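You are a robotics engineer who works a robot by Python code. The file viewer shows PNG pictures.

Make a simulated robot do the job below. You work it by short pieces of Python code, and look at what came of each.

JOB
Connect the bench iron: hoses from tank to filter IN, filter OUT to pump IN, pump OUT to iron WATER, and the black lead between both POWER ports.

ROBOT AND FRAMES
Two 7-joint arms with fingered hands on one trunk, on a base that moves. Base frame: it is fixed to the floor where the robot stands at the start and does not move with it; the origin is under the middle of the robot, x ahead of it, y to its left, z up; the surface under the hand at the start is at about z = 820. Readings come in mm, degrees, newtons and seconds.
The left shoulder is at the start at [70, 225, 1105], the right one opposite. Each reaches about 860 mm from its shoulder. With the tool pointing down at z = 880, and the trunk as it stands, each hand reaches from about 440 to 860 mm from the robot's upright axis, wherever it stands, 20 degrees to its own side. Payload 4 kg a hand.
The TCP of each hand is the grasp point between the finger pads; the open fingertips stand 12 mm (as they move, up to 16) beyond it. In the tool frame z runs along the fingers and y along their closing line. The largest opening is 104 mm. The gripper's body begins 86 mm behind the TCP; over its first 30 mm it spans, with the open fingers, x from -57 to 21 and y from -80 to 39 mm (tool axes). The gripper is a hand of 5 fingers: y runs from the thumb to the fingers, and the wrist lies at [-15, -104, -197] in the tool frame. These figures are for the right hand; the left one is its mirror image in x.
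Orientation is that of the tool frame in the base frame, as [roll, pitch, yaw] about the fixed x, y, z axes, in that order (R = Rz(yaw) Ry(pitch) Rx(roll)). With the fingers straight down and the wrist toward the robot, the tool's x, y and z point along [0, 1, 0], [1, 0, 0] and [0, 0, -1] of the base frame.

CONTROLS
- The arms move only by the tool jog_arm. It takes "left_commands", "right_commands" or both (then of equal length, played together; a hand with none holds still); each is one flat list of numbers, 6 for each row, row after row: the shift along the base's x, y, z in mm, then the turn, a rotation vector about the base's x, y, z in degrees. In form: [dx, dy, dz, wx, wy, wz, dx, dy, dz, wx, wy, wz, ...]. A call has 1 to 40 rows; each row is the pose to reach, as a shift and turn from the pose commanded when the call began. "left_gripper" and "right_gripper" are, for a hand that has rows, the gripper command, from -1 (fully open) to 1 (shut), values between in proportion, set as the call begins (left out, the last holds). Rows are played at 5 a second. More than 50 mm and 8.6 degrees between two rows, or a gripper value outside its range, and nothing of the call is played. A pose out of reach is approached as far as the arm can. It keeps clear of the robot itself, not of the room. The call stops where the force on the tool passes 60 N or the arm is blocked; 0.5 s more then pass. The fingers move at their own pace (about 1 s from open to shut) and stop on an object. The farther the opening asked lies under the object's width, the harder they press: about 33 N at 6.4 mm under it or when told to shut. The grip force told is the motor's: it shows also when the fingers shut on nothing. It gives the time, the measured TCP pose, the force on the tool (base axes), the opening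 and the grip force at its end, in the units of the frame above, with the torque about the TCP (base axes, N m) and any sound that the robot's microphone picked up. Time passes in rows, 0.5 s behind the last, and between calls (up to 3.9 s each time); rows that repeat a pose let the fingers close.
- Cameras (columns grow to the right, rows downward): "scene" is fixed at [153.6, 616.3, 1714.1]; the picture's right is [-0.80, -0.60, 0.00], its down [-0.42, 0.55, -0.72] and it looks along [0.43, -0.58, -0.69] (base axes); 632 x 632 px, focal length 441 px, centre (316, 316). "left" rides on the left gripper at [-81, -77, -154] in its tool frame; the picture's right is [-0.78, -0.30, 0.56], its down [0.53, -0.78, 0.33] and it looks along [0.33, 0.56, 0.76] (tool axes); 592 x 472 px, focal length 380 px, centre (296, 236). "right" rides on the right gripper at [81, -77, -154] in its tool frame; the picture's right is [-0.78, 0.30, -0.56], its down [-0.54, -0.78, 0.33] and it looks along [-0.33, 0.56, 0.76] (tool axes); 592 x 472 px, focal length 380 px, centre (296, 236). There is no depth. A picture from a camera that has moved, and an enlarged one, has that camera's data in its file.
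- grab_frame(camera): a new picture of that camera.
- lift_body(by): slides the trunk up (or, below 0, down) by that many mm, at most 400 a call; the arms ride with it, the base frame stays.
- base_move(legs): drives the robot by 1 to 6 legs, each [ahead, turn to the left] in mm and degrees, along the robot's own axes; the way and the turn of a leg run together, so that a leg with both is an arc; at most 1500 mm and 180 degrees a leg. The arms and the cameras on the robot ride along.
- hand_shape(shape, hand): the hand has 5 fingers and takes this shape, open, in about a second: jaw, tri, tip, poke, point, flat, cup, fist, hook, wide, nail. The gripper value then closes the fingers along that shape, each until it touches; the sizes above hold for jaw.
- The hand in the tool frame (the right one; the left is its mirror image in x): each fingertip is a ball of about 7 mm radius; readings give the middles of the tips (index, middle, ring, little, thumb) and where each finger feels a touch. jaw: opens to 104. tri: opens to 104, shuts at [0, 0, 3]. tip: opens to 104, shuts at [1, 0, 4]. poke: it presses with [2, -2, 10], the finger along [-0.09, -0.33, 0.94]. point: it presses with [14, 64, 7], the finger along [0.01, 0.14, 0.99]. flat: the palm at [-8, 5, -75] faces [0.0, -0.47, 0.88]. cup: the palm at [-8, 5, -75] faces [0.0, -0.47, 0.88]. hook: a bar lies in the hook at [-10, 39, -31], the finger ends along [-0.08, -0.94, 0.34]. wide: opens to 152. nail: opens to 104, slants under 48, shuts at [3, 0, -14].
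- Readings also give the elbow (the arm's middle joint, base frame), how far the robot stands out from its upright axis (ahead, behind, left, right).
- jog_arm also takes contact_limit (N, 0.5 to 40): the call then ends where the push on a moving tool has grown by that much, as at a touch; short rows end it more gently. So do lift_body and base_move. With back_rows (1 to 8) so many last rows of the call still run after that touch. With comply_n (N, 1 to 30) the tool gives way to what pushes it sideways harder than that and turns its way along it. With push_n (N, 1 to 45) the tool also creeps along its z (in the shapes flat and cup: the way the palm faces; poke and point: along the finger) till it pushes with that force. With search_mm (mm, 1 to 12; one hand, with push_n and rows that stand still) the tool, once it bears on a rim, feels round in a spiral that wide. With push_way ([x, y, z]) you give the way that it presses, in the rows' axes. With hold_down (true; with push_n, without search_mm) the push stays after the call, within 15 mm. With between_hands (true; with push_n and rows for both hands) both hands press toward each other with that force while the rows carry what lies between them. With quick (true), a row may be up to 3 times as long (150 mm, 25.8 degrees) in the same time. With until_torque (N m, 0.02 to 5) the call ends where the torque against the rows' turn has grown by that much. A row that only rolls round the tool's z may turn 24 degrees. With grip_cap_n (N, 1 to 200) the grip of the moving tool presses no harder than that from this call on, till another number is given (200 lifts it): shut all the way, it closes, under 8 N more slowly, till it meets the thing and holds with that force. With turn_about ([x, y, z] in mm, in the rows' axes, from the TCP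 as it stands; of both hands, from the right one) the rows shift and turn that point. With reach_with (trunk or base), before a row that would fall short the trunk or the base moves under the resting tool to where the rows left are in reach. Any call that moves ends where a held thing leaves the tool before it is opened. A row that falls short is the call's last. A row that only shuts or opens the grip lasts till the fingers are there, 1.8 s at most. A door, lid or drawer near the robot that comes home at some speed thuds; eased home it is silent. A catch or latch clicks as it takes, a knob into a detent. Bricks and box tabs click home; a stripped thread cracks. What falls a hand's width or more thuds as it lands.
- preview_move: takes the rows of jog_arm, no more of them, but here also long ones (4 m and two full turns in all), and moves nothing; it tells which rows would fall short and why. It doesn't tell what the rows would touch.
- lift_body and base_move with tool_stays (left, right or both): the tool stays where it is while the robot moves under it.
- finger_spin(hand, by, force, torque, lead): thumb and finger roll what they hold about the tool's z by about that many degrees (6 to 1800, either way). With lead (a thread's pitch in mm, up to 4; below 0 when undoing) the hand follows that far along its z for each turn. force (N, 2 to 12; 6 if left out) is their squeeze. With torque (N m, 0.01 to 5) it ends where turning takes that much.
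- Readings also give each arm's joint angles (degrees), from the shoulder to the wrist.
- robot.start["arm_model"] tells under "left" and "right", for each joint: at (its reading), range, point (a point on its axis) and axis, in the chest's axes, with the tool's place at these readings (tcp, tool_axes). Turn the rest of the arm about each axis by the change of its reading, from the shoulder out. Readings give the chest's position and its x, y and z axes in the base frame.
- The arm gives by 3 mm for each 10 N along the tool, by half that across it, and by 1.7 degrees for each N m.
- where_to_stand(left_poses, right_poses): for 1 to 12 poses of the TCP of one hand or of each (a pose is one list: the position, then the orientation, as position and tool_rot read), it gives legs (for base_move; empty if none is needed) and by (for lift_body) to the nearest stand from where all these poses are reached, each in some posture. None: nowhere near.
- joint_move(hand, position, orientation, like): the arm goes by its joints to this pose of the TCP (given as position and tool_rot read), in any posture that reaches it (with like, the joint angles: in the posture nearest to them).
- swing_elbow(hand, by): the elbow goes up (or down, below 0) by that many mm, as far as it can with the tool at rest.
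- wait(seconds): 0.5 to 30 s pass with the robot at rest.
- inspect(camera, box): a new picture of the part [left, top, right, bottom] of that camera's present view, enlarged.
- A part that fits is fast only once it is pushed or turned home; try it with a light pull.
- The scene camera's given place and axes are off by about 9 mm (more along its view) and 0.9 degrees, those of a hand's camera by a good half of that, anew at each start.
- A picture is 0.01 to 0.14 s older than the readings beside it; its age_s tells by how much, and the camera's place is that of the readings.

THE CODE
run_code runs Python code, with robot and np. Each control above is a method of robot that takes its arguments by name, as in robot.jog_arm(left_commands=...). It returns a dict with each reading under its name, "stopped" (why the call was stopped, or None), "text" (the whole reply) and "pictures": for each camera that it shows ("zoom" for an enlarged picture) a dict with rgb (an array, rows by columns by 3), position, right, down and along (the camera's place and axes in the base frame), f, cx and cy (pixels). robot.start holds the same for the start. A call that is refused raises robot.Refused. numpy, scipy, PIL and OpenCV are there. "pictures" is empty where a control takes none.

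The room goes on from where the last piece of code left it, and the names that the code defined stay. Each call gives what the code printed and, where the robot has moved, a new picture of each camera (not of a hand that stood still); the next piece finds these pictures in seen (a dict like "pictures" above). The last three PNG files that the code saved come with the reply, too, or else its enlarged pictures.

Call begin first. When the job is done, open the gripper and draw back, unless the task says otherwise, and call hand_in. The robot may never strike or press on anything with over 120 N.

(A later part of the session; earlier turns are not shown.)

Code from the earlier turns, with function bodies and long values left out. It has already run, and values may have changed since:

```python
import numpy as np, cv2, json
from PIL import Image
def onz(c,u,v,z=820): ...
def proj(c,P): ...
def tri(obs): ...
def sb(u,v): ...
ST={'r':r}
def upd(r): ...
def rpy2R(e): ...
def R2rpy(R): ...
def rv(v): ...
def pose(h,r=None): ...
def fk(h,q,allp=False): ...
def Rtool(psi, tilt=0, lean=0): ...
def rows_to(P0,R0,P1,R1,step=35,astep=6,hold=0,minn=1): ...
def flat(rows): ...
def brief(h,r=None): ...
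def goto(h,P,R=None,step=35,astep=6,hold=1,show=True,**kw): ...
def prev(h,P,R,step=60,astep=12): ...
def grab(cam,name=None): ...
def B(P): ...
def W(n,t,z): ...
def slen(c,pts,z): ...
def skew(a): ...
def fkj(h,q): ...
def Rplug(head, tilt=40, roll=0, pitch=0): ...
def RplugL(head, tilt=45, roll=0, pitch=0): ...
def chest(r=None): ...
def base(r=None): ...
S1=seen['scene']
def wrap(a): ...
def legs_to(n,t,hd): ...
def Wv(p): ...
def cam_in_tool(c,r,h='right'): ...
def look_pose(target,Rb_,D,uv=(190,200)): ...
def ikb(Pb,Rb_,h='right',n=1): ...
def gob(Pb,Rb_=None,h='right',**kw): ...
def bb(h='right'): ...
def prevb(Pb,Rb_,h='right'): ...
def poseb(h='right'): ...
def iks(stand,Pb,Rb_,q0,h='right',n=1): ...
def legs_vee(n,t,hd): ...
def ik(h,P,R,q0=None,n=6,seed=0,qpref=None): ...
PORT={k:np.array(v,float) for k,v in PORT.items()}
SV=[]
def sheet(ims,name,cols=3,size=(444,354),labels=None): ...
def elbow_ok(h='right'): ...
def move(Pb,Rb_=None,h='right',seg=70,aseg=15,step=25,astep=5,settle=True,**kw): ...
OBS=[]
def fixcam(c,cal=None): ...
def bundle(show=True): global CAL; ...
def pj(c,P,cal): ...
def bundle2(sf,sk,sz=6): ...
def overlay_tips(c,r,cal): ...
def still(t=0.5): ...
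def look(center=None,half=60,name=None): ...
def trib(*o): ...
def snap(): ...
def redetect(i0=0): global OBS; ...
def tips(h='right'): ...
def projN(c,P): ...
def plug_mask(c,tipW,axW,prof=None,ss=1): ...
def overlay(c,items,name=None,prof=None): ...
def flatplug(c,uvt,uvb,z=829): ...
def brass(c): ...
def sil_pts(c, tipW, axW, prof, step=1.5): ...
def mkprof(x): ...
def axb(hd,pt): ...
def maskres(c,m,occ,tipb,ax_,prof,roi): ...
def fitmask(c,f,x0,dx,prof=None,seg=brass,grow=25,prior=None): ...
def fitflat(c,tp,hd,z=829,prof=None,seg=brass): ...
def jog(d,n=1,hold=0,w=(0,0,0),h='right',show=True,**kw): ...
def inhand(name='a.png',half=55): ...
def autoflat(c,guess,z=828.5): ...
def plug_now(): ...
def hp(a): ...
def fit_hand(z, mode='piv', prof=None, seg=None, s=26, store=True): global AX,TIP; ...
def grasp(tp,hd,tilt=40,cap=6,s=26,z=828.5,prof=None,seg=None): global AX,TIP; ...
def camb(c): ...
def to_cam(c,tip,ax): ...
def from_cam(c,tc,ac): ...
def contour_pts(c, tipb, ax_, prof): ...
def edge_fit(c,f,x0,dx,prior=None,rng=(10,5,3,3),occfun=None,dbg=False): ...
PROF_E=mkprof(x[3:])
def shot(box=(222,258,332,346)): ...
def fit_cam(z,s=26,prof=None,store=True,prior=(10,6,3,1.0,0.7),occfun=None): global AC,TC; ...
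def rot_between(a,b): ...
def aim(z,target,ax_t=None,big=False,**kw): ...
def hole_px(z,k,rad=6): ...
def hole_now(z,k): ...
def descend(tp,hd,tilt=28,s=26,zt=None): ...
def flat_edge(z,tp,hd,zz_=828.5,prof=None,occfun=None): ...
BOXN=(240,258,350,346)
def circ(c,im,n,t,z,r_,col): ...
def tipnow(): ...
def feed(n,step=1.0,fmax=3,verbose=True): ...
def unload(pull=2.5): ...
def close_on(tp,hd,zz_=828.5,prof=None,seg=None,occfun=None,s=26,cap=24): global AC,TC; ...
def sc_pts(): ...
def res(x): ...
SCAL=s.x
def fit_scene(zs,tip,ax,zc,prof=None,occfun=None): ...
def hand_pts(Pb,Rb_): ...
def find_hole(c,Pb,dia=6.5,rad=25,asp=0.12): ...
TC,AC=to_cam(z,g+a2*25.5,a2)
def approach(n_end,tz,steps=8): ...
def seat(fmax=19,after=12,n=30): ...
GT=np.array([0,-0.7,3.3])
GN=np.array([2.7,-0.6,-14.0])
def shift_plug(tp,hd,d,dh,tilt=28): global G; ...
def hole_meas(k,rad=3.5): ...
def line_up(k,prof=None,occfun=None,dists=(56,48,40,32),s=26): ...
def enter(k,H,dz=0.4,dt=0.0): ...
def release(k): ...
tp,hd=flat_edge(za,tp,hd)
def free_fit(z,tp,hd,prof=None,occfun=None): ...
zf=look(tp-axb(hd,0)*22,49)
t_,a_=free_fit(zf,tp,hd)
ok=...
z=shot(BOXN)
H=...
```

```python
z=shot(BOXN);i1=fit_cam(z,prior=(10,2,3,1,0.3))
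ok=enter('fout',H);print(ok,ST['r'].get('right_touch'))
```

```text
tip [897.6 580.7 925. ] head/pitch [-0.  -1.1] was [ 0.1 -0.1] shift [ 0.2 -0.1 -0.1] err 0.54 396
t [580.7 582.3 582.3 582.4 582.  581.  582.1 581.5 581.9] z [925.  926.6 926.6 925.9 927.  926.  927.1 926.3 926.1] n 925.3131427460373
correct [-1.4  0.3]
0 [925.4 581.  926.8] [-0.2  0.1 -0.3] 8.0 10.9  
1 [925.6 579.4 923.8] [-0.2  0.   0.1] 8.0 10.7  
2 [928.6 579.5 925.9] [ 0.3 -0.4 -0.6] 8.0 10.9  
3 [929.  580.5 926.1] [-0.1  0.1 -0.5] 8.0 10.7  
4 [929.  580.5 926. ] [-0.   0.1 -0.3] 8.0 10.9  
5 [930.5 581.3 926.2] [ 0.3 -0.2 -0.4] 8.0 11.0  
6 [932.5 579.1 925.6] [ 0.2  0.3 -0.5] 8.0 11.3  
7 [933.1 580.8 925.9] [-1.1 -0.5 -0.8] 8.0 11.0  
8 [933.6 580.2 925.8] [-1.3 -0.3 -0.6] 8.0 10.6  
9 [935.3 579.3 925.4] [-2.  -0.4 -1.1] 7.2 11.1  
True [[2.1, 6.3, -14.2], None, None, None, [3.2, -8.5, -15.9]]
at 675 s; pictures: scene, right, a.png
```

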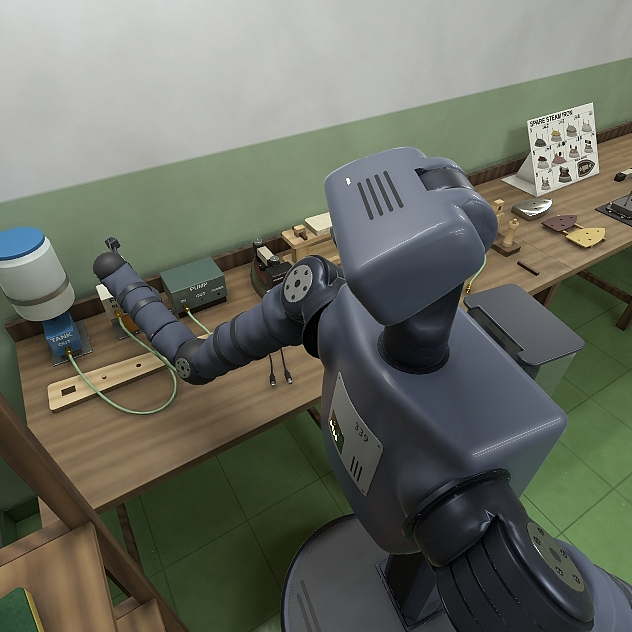

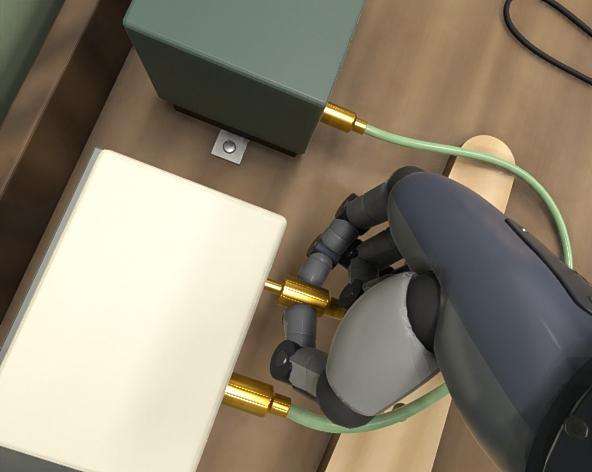

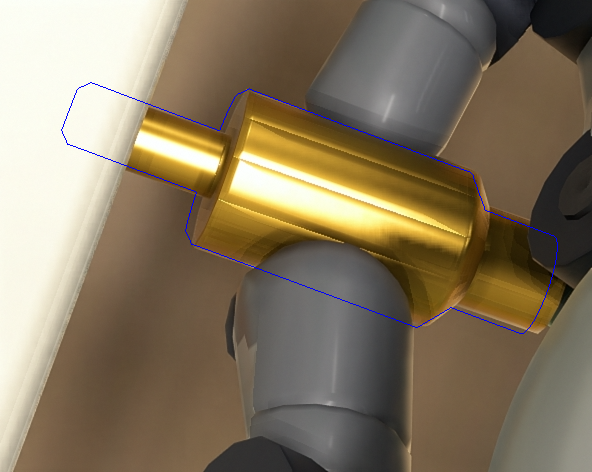

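```python
z,sn=seat()
if sn:
    zs=release('fout');Image.fromarray(zs['rgb']).save('a.png')
else: overlay(z,[from_cam(z,TC,AC)],'a.png',prof=PROF_E)
```

```text
0 [935.6 580.1 926.4] [-1.4  0.  -0.3] 7.4 12.1  
1 [936.  579.6 926.5] [-1.7  0.9  0.3] 7.4 10.6  
2 [937.4 579.1 926.9] [-3.1  0.2 -0.2] 7.0 24.0  
3 [938.5 579.8 925.4] [-3.1  0.3 -0. ] 7.0 24.2  
4 [938.5 579.8 925.5] [-3.4  0.4 -0.2] 7.0 24.1  
5 [938.9 580.  926.7] [-3.6  0.7 -0.4] 7.0 23.4  
6 [939.2 580.1 926.7] [-4.7  0.4 -0.2] 7.0 24.3  
7 [940.6 577.8 926. ] [-5.3  0.7 -0.3] 7.0 24.0  
8 [941.1 577.5 926. ] [-6.5  0.6 -0.7] 7.0 24.0  
9 [941.4 579.8 926.5] [-7.9  0.  -0.7] 7.0 24.1  
10 [941.3 580.1 925.5] [-9.  -0.1 -0.8] 7.0 24.2  
11 [941.7 580.  925.5] [-10.    0.1  -0.8] 7.0 23.6  
12 [941.8 580.  925.6] [-10.7  -0.1  -1.3] 7.0 24.1  
13 [943.5 579.9 925.8] [-12.    0.4  -1.2] 7.2 24.0  
14 [946.3 579.9 926.5] [-8.8  0.5 -0.8] 7.1 23.8  ['heard: snap']
15 [946.4 579.9 926.5] [-8.8  1.  -0.6] 7.1 23.9  
16 [947.  579.7 927.1] [-10.4   0.6   0.1] 7.2 23.8  
17 [947.3 579.7 927.2] [-12.2   0.2  -0.5] 7.2 24.1  
back -3.0 [946.9 579.7 927.2] [-8.2  0.7 -0.6]  
back -3.0 [946.9 579.6 926.1] [-3.9  0.7 -0.8]  
back -2.5 [945.5 580.2 925.5] [1.5 1.  0.5]  
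back -0.7 [945.  580.4 925.4] [3.3 1.2 0.5]  
P [917.4 582.5 910.8] F [0.4 0.4 0.3] w 31.7 gf 0.2 q [ 43  23  58  68 -44 -97 114] el [ 551.  519. 1037.] stop None
P [903.1 582.9 944. ] F [-0.6 -0.8 -0.6] w 31.7 gf 0.0 q [  44   22   56   75  -45 -102  111] el [ 544.  526. 1039.] stop None
P [867.5 583.4 968.6] F [-0.1 -0.6  0.1] w 31.7 gf 0.1 q [  47   15   58   85  -53 -105  105] el [ 513.  553. 1039.] stop None
at 704 s; pictures: scene, right, a.png
```

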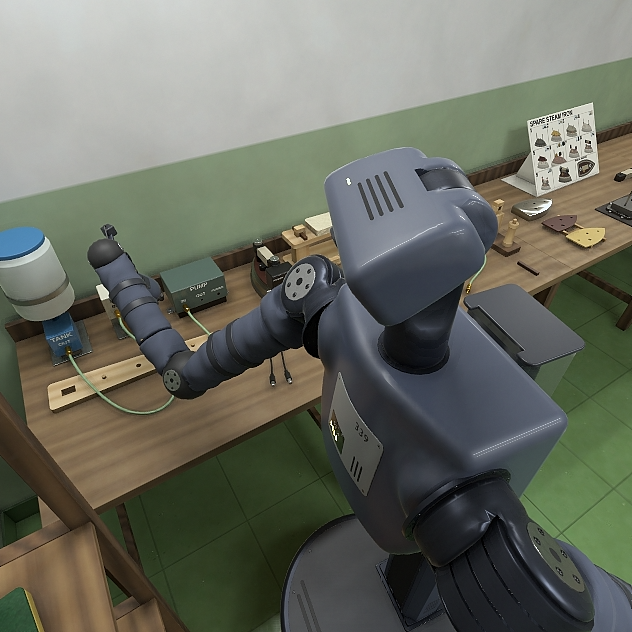

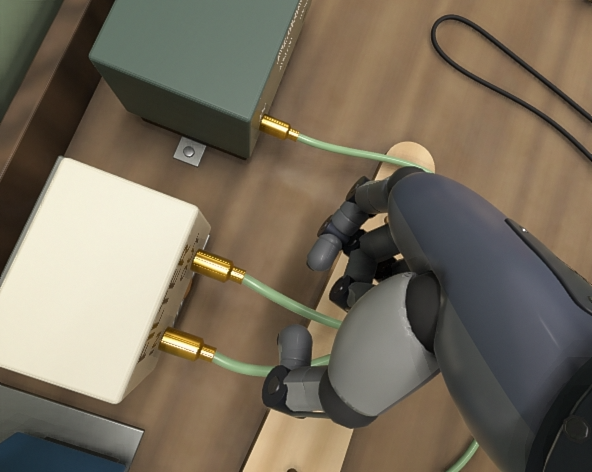

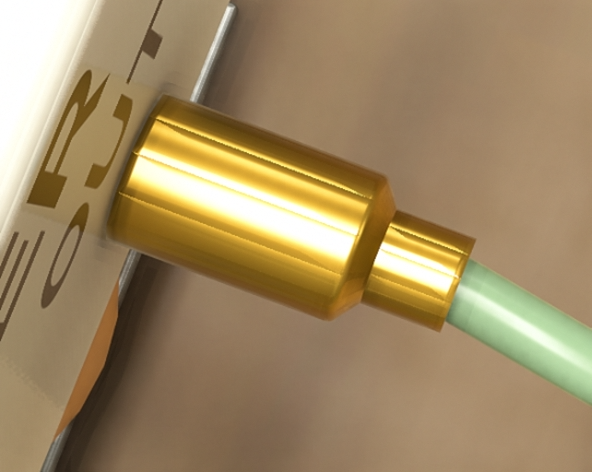

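```python
ok=move([720,600,990],Rplug(40,25,0))
r=upd(robot.base_move(legs=[[-330,0]]));print(r['stopped'],base());bb()
PORT['ipow']=np.array([838,196,895.]);PORT['iwat']=np.array([838,158,895.])
c=look();print(proj(c,Wv(PORT['ipow'])),proj(c,Wv(PORT['iwat'])))
S2=fixcam(S1,SCAL)
print('wide board',[B(onz(S2,u,v,838)).round() for u,v in [(315,327),(335,347),(437,297),(415,281)]])
print('pad',[B(onz(S2,u,v,840)).round() for u,v in [(319,284),(328,298),(419,264)]])
```

```text
P [720.5 601.3 991.2] F [ 0.3 -0.2  0.1] w 31.7 gf 0.0 q [  23   -1   32  119  -56 -105   75] el [402. 476. 951.] stop None
None [ 89.6 -27.8  81.2]
P [666.7 269.8 990.3] F [-0.1 -0.6 -0.5] w 31.7 gf 0.1 q [  23   -1   32  119  -56 -106   75] el [350. 148. 949.] stop None
[251.5 160.7] [284.5 150.1]
wide board [array([686., 163., 838.]), array([591., 157., 838.]), array([ 605., -227.,  838.]), array([ 701., -222.,  838.])]
pad [array([845.,  52., 840.]), array([773.,  64., 840.]), array([ 763., -292.,  840.])]
at 711 s; pictures: scene, right, left
```

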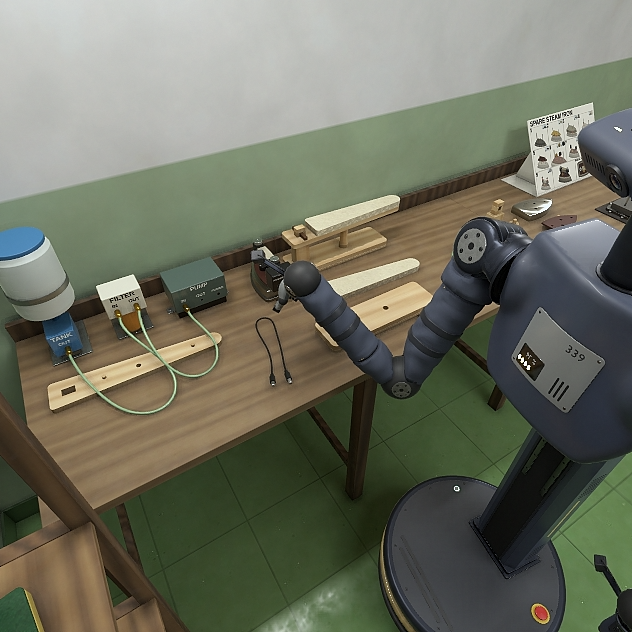

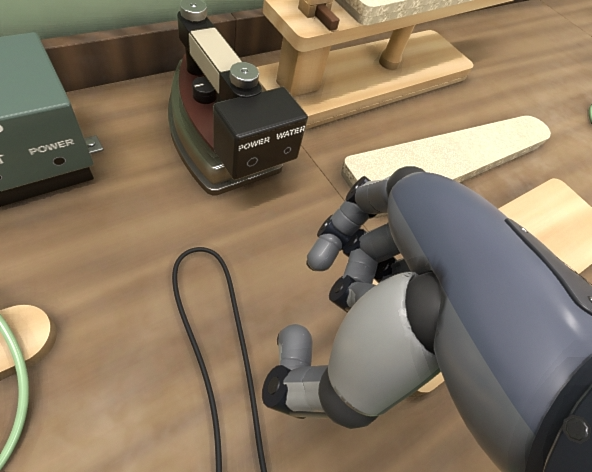

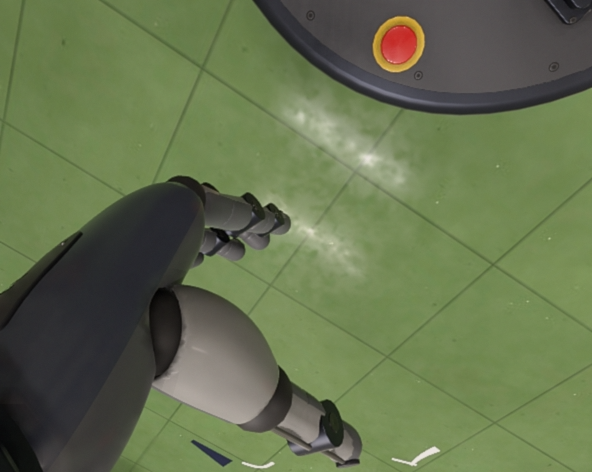

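```python
i0=len(SV);print(i0)
snap()
for P_,R_ in [([720,170,920],Rplug(75,25,0)),([740,130,900],Rplug(85,35,0)),([720,260,930],Rplug(45,30,0)),([740,200,900],Rplug(20,40,10)),([760,180,890],Rplug(0,25,15)),([720,150,900],Rplug(0,30,30)),([720,230,900],Rplug(0,45,0))]:
    if not move(P_,R_): break
    snap()
redetect(i0)
ims=[];lb=[]
for i,k,c,x,y in OBS:
    if i>=i0:
        im=cv2.getRectSubPix(c['rgb'],(200,200),(x-.5,y-.5));cv2.drawMarker(im,(100,100),(0,255,0),0,10,1);ims.append(im);lb.append('%d %s'%(i,k))
sheet(ims,'a.png',cols=7,size=(200,200),labels=lb)
for k in ['ipow','iwat','ppow','pout']:
    o=[(fixcam(c),x,y) for i,kk,c,x,y in OBS if kk==k and i>=i0]
    if len(o)>1: P,e=tri(o);print(k,B(P),e)
```

```text
12
P [719.3 168.7 921.1] F [-0.1  0.1  0.2] w 31.7 gf 0.1 q [-13  11  54 126   2 -85  59] el [392. -65. 933.] stop None
P [740.9 130.8 900.3] F [0.  0.1 0.5] w 31.7 gf 0.1 q [-26  10  63 119  30 -62  50] el [ 375. -139.  954.] stop None
P [721.4 259.  928.5] F [ 0.1 -0.1  0.3] w 31.7 gf 0.3 q [  6  11  32 114 -34 -98  92] el [405.  47. 930.] stop None
P [738.1 202.6 900.9] F [ 0.2 -0.1 -0. ] w 31.7 gf 0.0 q [  6   4  41 112 -40 -94 114] el [367.  49. 924.] stop None
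P [759.3 180.4 890.6] F [ 0.1  0.4 -0.1] w 31.7 gf 0.1 q [  19   11   50  100  -41 -109  114] el [417. 111. 947.] stop None
P [720.4 149.9 900.6] F [ 0.1 -0.1  0.4] w 31.7 gf 0.2 q [  13    0   59  119  -30 -105  115] el [356.  85. 929.] stop None
P [720.2 229.8 899.3] F [0.1 0.4 0.3] w 31.7 gf 0.0 q [  18    2   33   94  -66 -103  133] el [366. 120. 941.] stop None
ipow [832.7 198.9 900. ] [0.5 0.9 0.3 0.8 0.7 0.5 0.5 1.1]
iwat [832.9 159.  900.1] [0.5 0.9 0.4 0.8 0.7 0.6 0.5 1.1]
ppow [928.3 352.9 867.7] [0.4 0.2 0.5 0.6]
pout [929.2 405.6 866.9] [0.4 0.4]
at 734 s; pictures: scene, right, a.png
```

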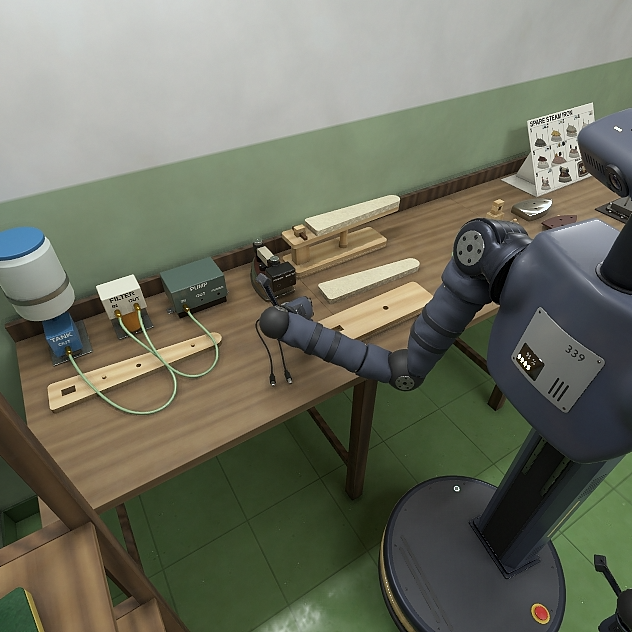

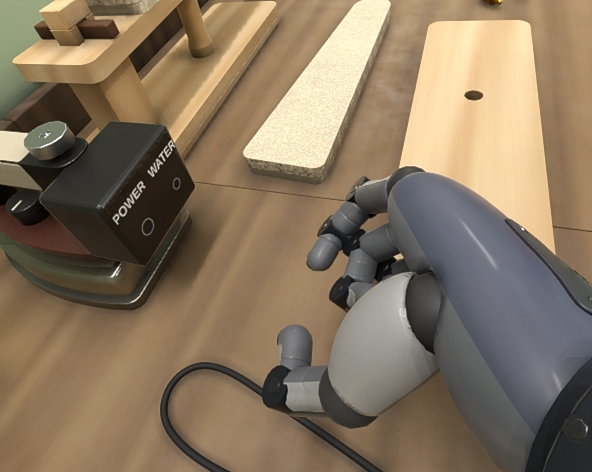

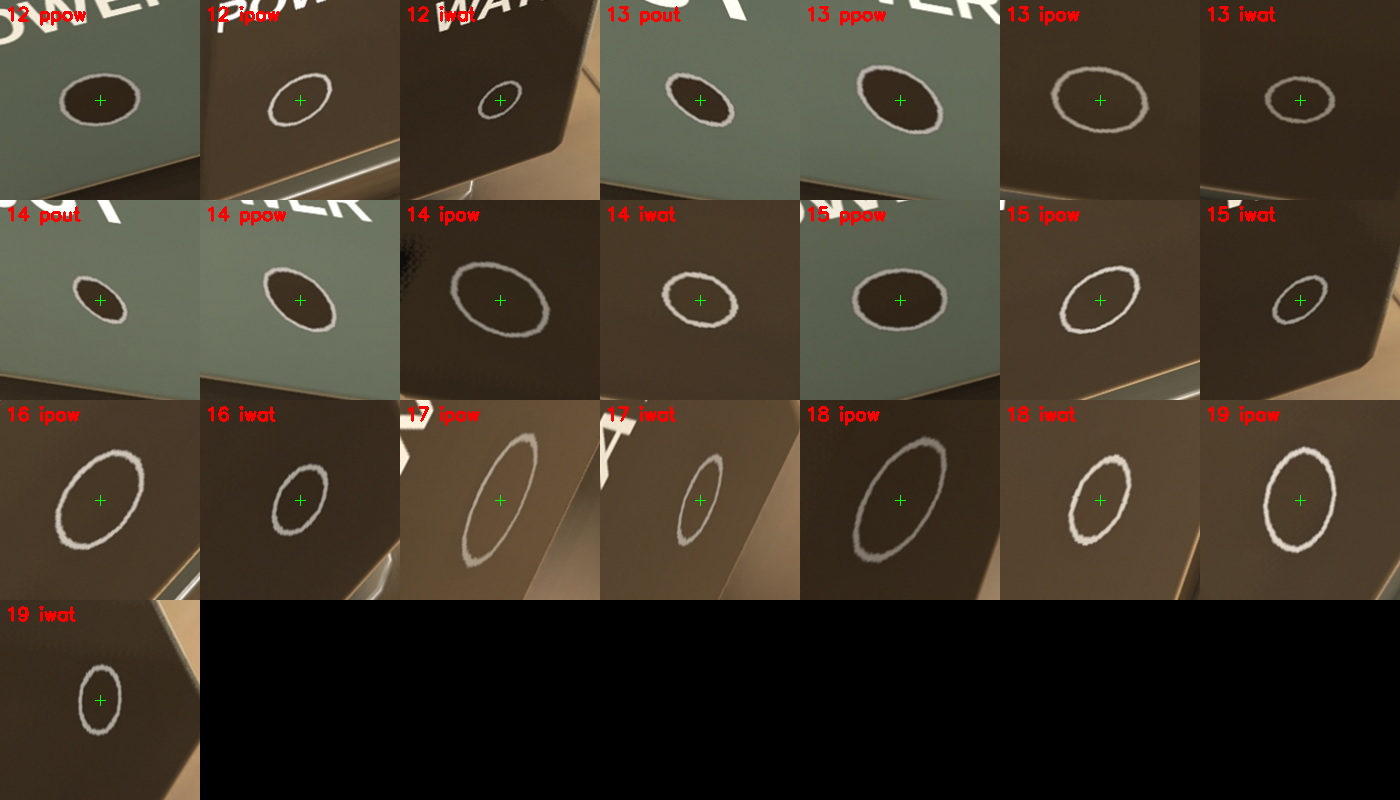

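```python
PORT['ipow']=np.array([832.9,198.9,899.7]);PORT['iwat']=np.array([833.0,159.0,899.7])
PORT['pout']=np.array([930.8,405.3,866.4]);PORT['ppow']=np.array([930.8,352.9,866.4])
ok=move([680,280,950],Rplug(60,28,0))
r=upd(robot.hand_shape(shape='tip',hand='right'));G=GT
ok=move([640,330,920],Rplug(120,28,0),right_gripper=0.57)
k1=look([575,355,828],75,'a.png')
ok=move([620,345,885],Rplug(160,28,0))
k2=look([575,355,828],75,'b.png')
```

```text
P [678.8 281.1 949. ] F [0.1 0.4 0.3] w 31.7 gf 0.0 q [  6   9  31 122 -28 -98  77] el [390.  45. 929.] stop None
P [638.6 330.8 919.5] F [-0.   0.2 -0.2] w 19.4 gf 0.0 q [-11  25  36 117  31 -73  42] el [465. -60. 956.] stop None
P [619.2 345.3 883.6] F [ 0.1  0.5 -0.3] w 19.4 gf 0.0 q [-10  38  30  96  68 -69  -1] el [526. -50. 992.] stop None
at 750 s; pictures: scene, right, a.png, b.png
```

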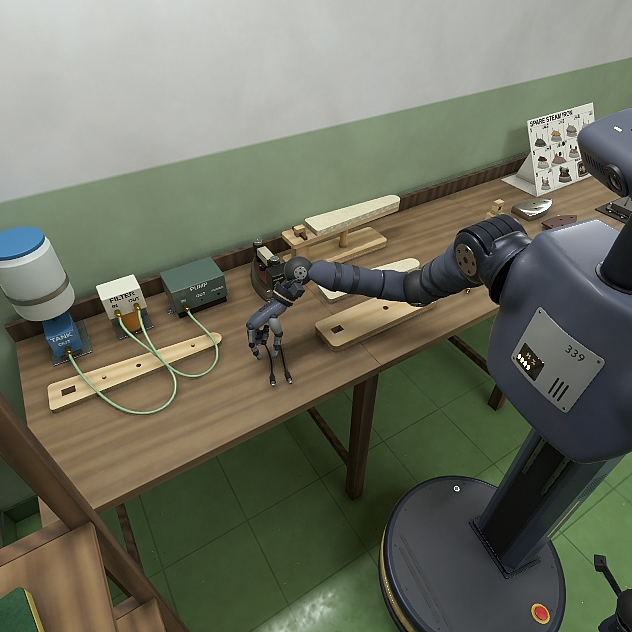

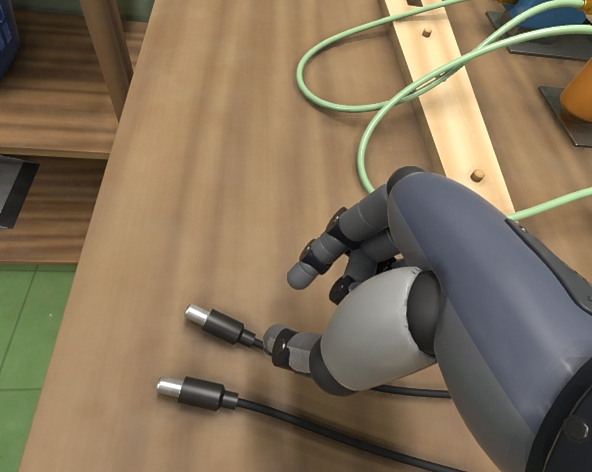

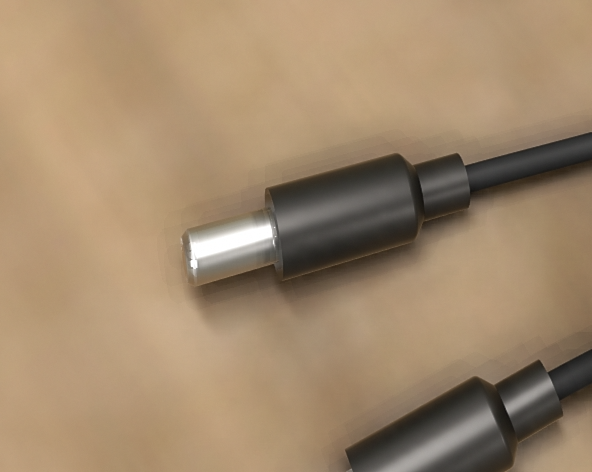

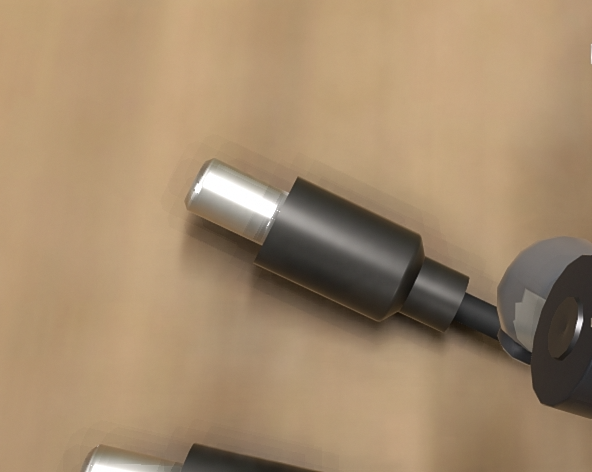

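```python
noocc=lambda c:np.zeros(c['rgb'].shape[:2],bool)
t1=trib((k1,187,258),(k2,197,184));t2=trib((k1,465,181),(k2,458,304));print(t1,t2)
tp,ax,hd=flatplug(k2,(197,184),(458,304),828.5)
x,e,n=edge_fit(k2,lambda x:(np.array([x[0],x[1],828.5]),axb(x[2],0),mkprof(x[3:])),[tp[0],tp[1],hd,4.4,7.28,4.58,13.53,35.66,44.82],[.15,.15,.4,.1,.1,.1,.15,.15,.15],occfun=noocc,rng=(7,4,3,3));print(x.round(2).tolist(),e,n)
def mkprof2(x,ch=0.3): return [(0,x[0]-0.9),(0.9,x[0]),(x[3],x[0]),(x[3],x[1]-ch),(x[3]+ch,x[1]),(x[4],x[1]),(x[4]+2,x[2]+.4),(x[4]+2,x[2]),(x[5],x[2])]
x,e,n=edge_fit(k2,lambda x:(np.array([x[0],x[1],828.5]),axb(x[2],0),mkprof2(x[3:])),x,[.15,.15,.4,.1,.1,.1,.15,.15,.15],occfun=noocc,rng=(3,3));print(x.round(2).tolist(),e,n)
PROF_K=mkprof2(x[3:]);tp=np.array([x[0],x[1],828.5]);hd=x[2]
c=look();tq,aq,hq=flatplug(c,(159,385),(238,402),828.5)
overlay(k2,[(tp,axb(hd,0)),(tq,aq)],'a.png',prof=PROF_K)
Sx=fixcam(seen['scene'],SCAL);print('hose B bottom',[B(onz(Sx,u,v,825)).round() for u,v in [(216,360),(205,373),(188,376)]],'hose A',[B(onz(Sx,u,v,825)).round() for u,v in [(168,402),(145,413)]])
```

```text
(array([559.7, 361.1, 835.5]), array([0.5, 0.5])) (array([601.2, 343.5, 829.6]), array([0.2, 0.2]))
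tip [558.3 363.6 828.5] len 47.1 head 155.1
[559.21, 363.08, 154.89, 4.23, 7.42, 4.66, 14.19, 35.49, 43.98] 0.48283965773258775 284
[559.21, 363.07, 154.92, 4.22, 7.41, 4.66, 14.41, 35.48, 43.36] 0.44836644462455333 282
tip [547.6 318.1 828.5] len 46.4 head 167.5
hose B bottom [array([726., 450., 825.]), array([699., 491., 825.]), array([712., 533., 825.])] hose A [array([658., 602., 825.]), array([655., 659., 825.])]
at 750 s; pictures: scene, a.png
```

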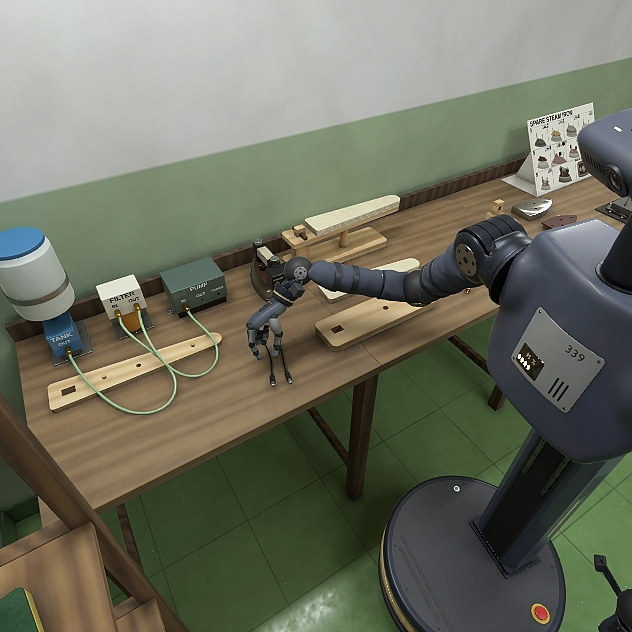

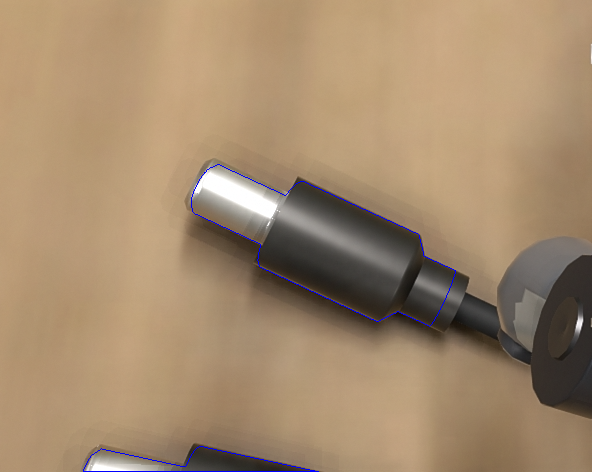

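```python
ok=move([660,290,980],Rplug(120,28,0))
r=upd(robot.base_move(legs=[[-330,0]]));print(r['stopped'],base());bb()
```

```text
P [659.9 292.1 977.8] F [ 0.2 -0.5 -0.1] w 19.4 gf 0.1 q [-16  32  45 122  40 -80  44] el [500. -86. 982.] stop None
None [  37.5 -361.    81. ]
P [609.1 -41.5 978.9] F [ 0.2  0.2 -0.5] w 19.4 gf 0.1 q [-16  32  45 122  41 -80  44] el [ 448. -418.  985.] stop None
at 756 s; pictures: scene, right, left
```

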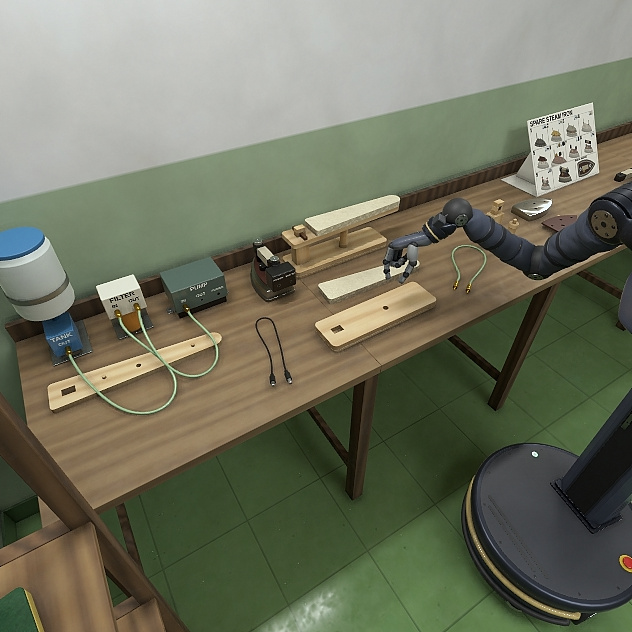

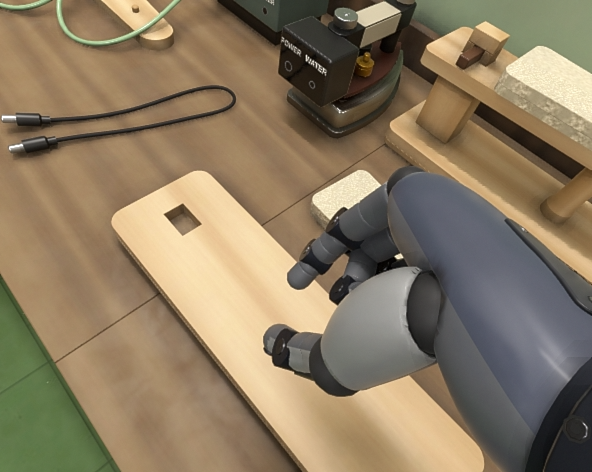

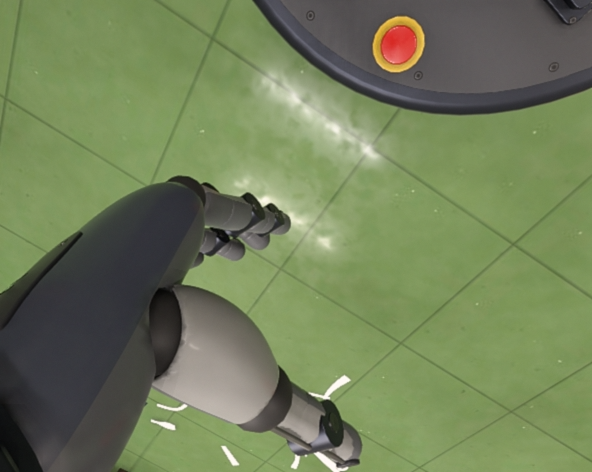

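```python
print([B(onz(seen['left'],u,v,0)).round() for u,v in [(340,383),(330,462),(170,407),(122,470)]])
r=upd(robot.base_move(legs=[[-320,0]]));print(r['stopped'],base());bb()
ok=move([615,-375,890],Rplug(122,28,0))
za=look([600,-335,829],90)
tp,hd=autoflat(za,[620,-320,829]);tp,hd=flat_edge(za,tp,hd)
tq,hq=autoflat(za,[585,-348,829]);tq,hq=flat_edge(za,tq,hq)
overlay(za,[(tp,axb(hd,0)),(tq,axb(hq,0))],'a.png',prof=PROF_E);
```

```text
[array([-850., -794.,    0.]), array([-1147.,  -963.,     0.]), array([-1290.,  -478.,     0.]), array([-1771.,  -471.,     0.])]
None [  -9.4 -672.4   80.7]
P [ 559.8 -355.8  978.9] F [-0.1 -0.   0.2] w 19.4 gf 0.0 q [-16  32  45 122  41 -80  44] el [ 398. -728.  982.] stop None
P [ 614.3 -376.5  889.9] F [0.3 0.5 0.1] w 19.4 gf 0.0 q [-19  29  46 104  46 -64  27] el [ 383. -745.  978.] stop None
fit tip [ 607.4 -295.7] head 124.9 err 119
edge fit [ 607.4 -295.7  124.9] 0.48 225
fit tip [ 574.7 -318.6] head 124.9 err 61
edge fit [ 574.7 -318.6  124.9] 0.48 248
at 761 s; pictures: scene, right, left, a.png
```

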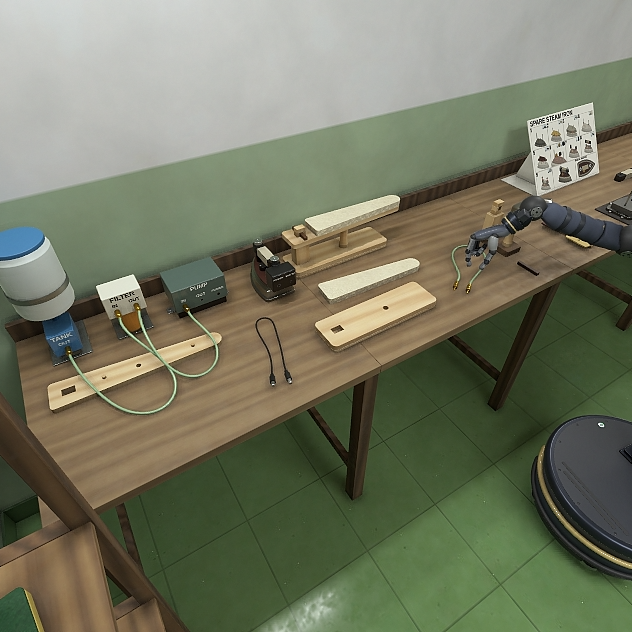

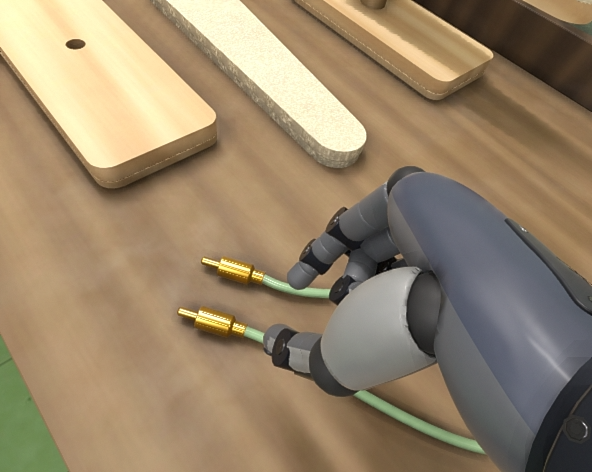

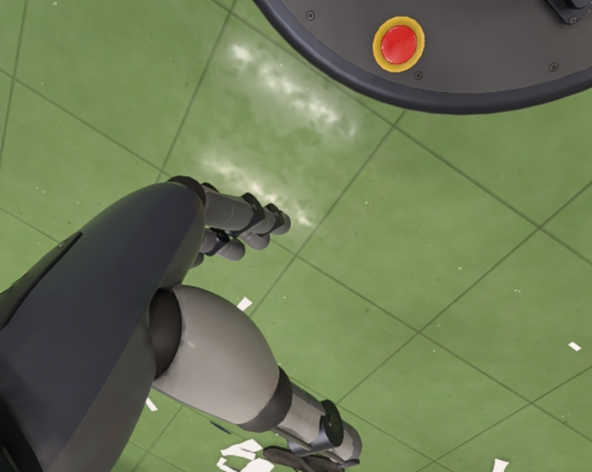

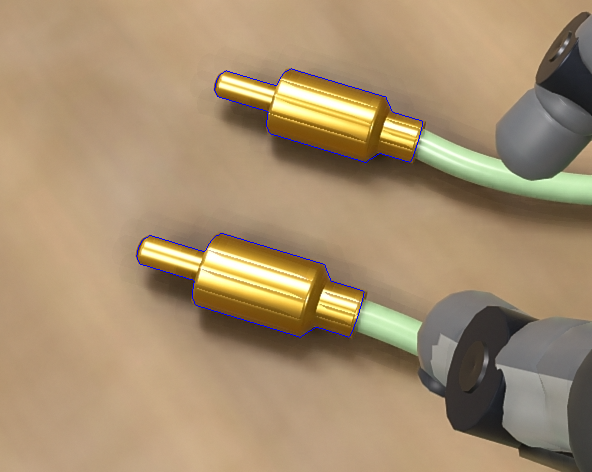

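```python
r=jog([0,0,0],1,2,show=False,right_gripper=0.55)
shift_plug(tq,hq,[-29,-20],0)
r=upd(robot.hand_shape(shape='nail',hand='right'));G=GN
g0=tq-axb(hq,0)*26+[-29,-20,0]
ok=move(g0-axb(hq,0)*25+[0,0,52],Rplug(hq,20,0),right_gripper=0.47)
za=look(g0,70)
tp,hd=autoflat(za,g0);tp,hd=flat_edge(za,tp,hd)
overlay(za,[(tp,axb(hd,0))],'a.png',prof=PROF_E);
```

```text
P [ 597.9 -347.   876.7] F [-0.4 -1.  -0.5] w 20.7 gf 0.0 q [-16  29  41 103  44 -62  27] el [ 382. -727.  973.] stop None
P [ 590.3 -343.6  841.5] F [-0.4 -0.2 -0.3] w 20.7 gf 0.1 q [-16  27  38 100  43 -58  24] el [ 370. -725.  963.] stop None
P [ 591.7 -341.8  833.8] F [-0.1  0.7  0.8] w 21.4 gf 0.0 q [-15  26  38  98  43 -57  24] el [ 367. -726.  962.] stop stopped in row 12 (right hand): the force on the tool changed by as much as was asked; the commanded pose now lies on the row's line, as far along as the tool got
touch None goal [ 591.  -340.8  832.9]
[[ 604.7 -329.5  830.5]
 [ 574.5 -351.7  831.5]]
P [ 591.8 -342.   833.4] F [-0.2 -0.3  1.5] w 9.7 gf 5.8 q [-15  26  38  98  43 -56  24] el [ 367. -726.  962.] stop None
[[-0.2, 6.1, 5.8], None, None, None, [-1.4, -9.4, 5.9]]
P [ 591.6 -342.3  837. ] F [-0.2 -0.7 -0.7] w 9.6 gf 6.1 q [-15  26  38  99  43 -57  24] el [ 371. -726.  964.] stop None
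P [ 563.2 -361.3  836.6] F [-0.6  0.9  0.4] w 9.6 gf 6.1 q [-20  22  39 106  41 -58  26] el [ 344. -747.  958.] stop None
P [ 561.9 -362.8  832.1] F [-0.2 -0.1  0.8] w 9.5 gf 5.7 q [-20  22  39 105  41 -57  26] el [ 344. -747.  958.] stop stopped in row 7 (right hand): the force on the tool changed by as much as was asked; the commanded pose now lies on the row's line, as far along as the tool got
P [ 562.1 -361.7  832.5] F [-0.  -0.2  0.8] w 25.2 gf 0.1 q [-20  22  39 105  41 -57  26] el [ 343. -748.  959.] stop None
P [ 561.3 -361.6  882.8] F [-0.3  0.3 -0.1] w 25.5 gf 0.0 q [-20  25  42 112  42 -64  30] el [ 359. -750.  964.] stop None
P [ 575.9 -380.1  881.1] F [ 0.1  0.2 -0.5] w 35.6 gf 0.8 q [-22  27  41 113  37 -67  31] el [ 373. -756.  975.] stop None
fit tip [ 544.9 -339.7] head 127.5 err 155
edge fit [ 545.1 -339.8  127.3] 0.47 350
at 782 s; pictures: scene, right, a.png
```

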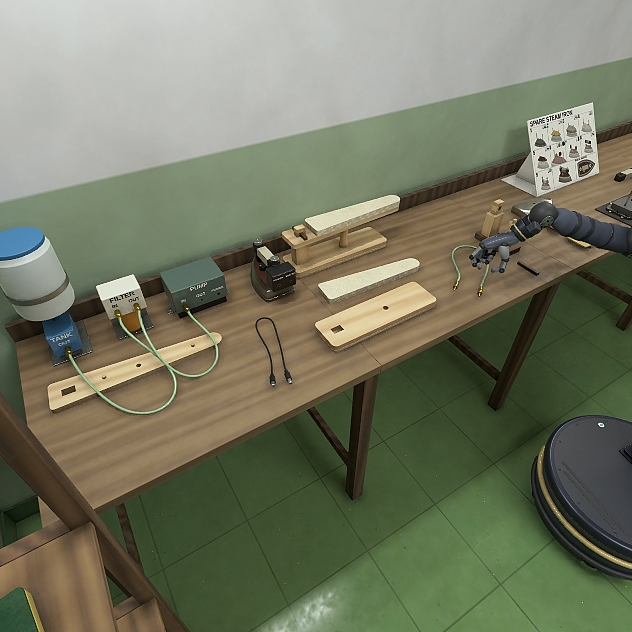

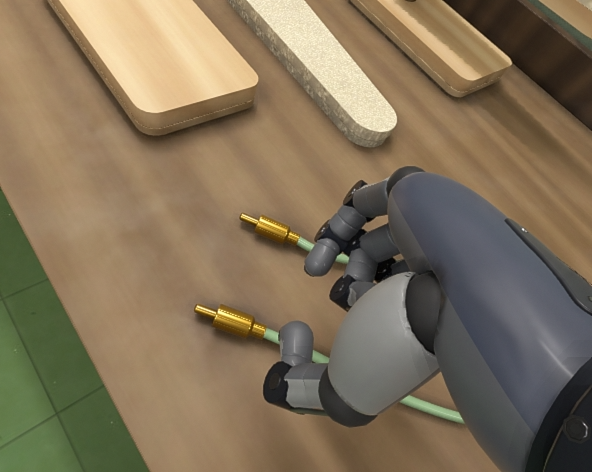

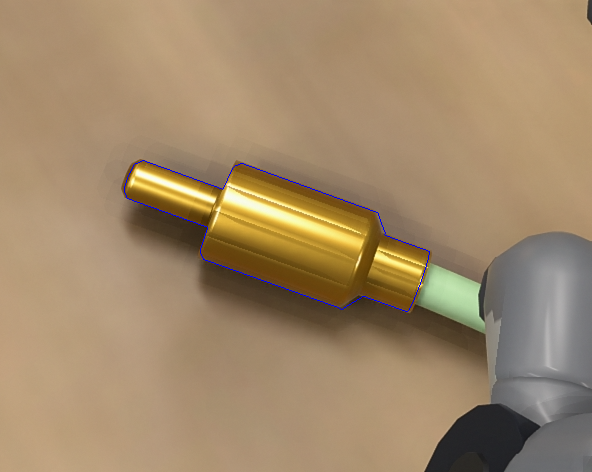

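```python
r=jog([0,0,0],1,2,show=False,right_gripper=0.47)
if descend(tp,hd,tilt=20): close_on(tp,hd)
print(TC,AC.round(3).tolist(),TC-26*AC)
```

```text
P [ 565.  -367.1  860.4] F [ 0.2 -0.7  0.5] w 27.9 gf 0.1 q [-20  27  38 110  37 -65  28] el [ 371. -751.  973.] stop None
P [ 561.  -356.7  825.7] F [0.3 0.2 0.1] w 27.9 gf 0.0 q [-19  25  34 106  34 -60  28] el [ 356. -743.  962.] stop None
P [ 560.4 -358.8  814.4] F [-0.5 -0.2 -0.2] w 27.6 gf 0.0 q [-19  24  34 105  33 -58  27] el [ 355. -745.  962.] stop stopped in row 13 (right hand): the force on the tool changed by as much as was asked; the commanded pose now lies on the row's line, as far along as the tool got
touch None goal [ 559.9 -358.3  815.9]
[[ 579.5 -348.7  827.8]
 [ 543.7 -374.3  828.8]]
fit tip [ 544.5 -340.2] head 127.5 err 288
edge fit [ 544.8 -340.4  127.1] 0.49 361
shift [-0.9 -0.4  0. ]
P [ 560.5 -358.5  814.3] F [-0.3 -0.2  2.6] w 27.4 gf 0.0 q [-19  24  34 104  33 -58  27] el [ 355. -745.  962.] stop None
[None, None, None, None, [-1.6, -24.1, -7.0]]
P [ 559.5 -359.9  812.8] F [ 0.1 -0.2  2.9] w 11.0 gf 4.7 q [-19  24  34 104  33 -58  27] el [ 355. -745.  962.] stop None
[[1.9, 7.9, -12.7], None, None, None, [1.5, -9.5, -14.2]]
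fit tip [ 543.  -341.4] head 129.5 err 317
edge fit [ 542.8 -341.1  129.2] 0.7 379
P [ 560.8 -359.8  818.5] F [-0.2 -0.1  0.1] w 10.1 gf 2.8 q [-19  24  34 105  33 -58  27] el [ 354. -743.  960.] stop None
[[3.7, 7.5, -13.5], None, None, None, [3.9, -7.5, -14.8]]
P [ 558.7 -360.5  821.3] F [ 0.3  0.1 -0. ] w 9.5 gf 5.2 q [-19  24  34 106  33 -59  27] el [ 354. -743.  960.] stop None
P [ 559.9 -359.2  823.1] F [-0.2 -0.1 -0.2] w 9.3 gf 10.7 q [-19  24  34 106  34 -59  27] el [ 357. -742.  962.] stop None
tip [ 542.7 -341.3  837.9] head/pitch [131.5  -1.2] was [129.3   0. ] shift [-0.1  0.5 -0.3] err 0.5 393
[-20.6  20.5 180.9] [-0.942, -0.325, -0.082] [  3.9  29.  183. ]
at 800 s; pictures: scene, right, a.png
```

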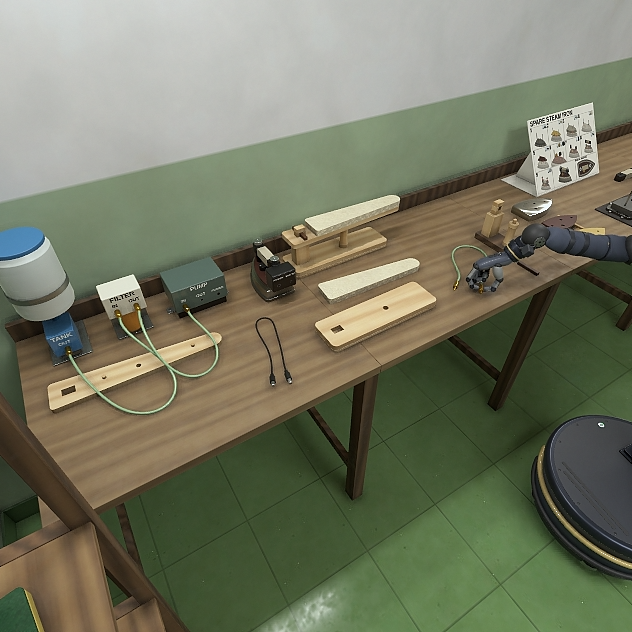

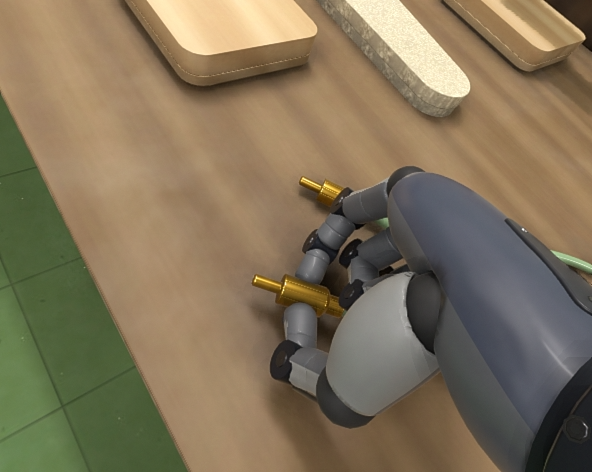

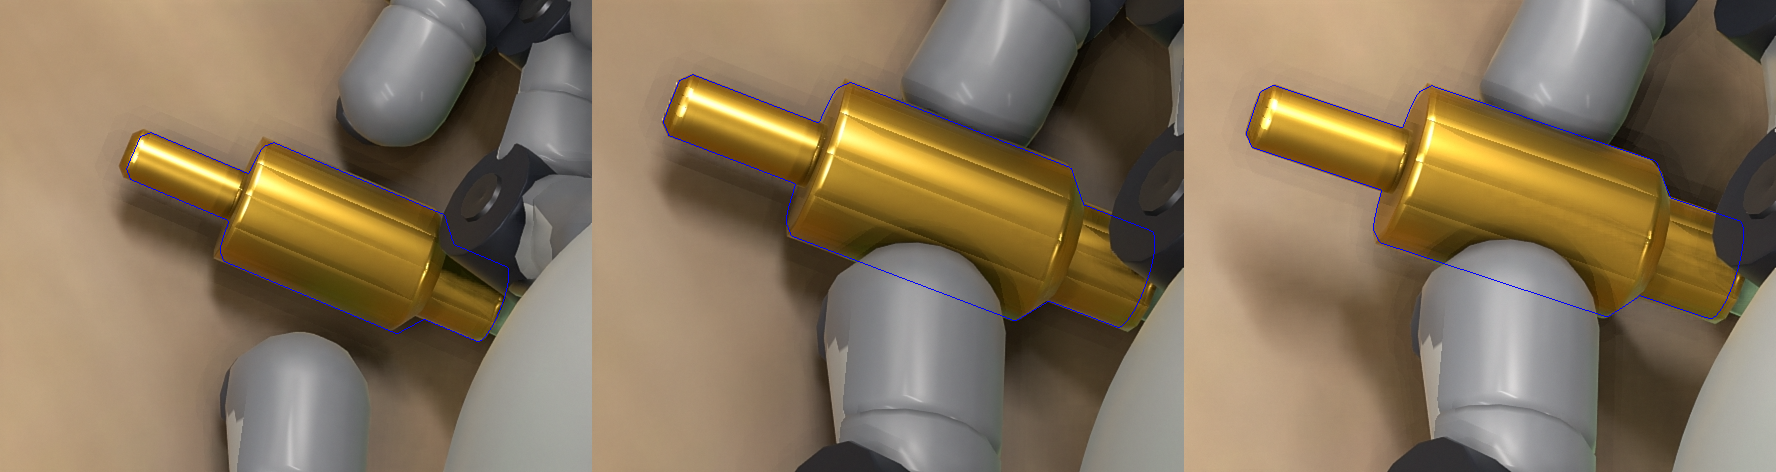

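```python
ok=move([580,-355,900],Rplug(125,20,0,8),step=8,astep=3)
if ok: ok=move([610,-345,1020],Rplug(120,20,-8,22),step=10,astep=3)
if ok: ok=move([625,-335,1130],Rplug(115,20,-15,32),step=10,astep=3)
z=shot(BOXN);i1=overlay(z,[from_cam(z,TC,AC)],'a.png',prof=PROF_E)
print(prevb([625,-335,1250],Rplug(115,20,-25,38)))
```

```text
P [ 581.8 -354.1  899.8] F [-0.2 -0.3 -0.2] w 8.9 gf 10.6 q [-18  29  42 109  45 -66  30] el [ 379. -741.  974.] stop None
P [ 608.6 -344.  1020. ] F [ 0.5  0.1 -0.2] w 9.1 gf 10.5 q [-14  30  53 115  50 -68  38] el [ 394. -719.  978.] stop None
P [ 626.9 -335.2 1128.7] F [-0.2  0.3 -0.1] w 8.5 gf 11.0 q [ -6  34  57 120  46 -70  50] el [ 417. -689.  983.] stop None
every row is in reach
right fingertips at the last pose, as now bent (base frame): [[462.0, -551.0, 1264.0], [437.0, -593.0, 1270.0], [436.0, -607.0, 1259.0], [435.0, -617.0, 1252.0], [440.0, -549.0, 1255.0]]
at 812 s; pictures: scene, right, a.png
```

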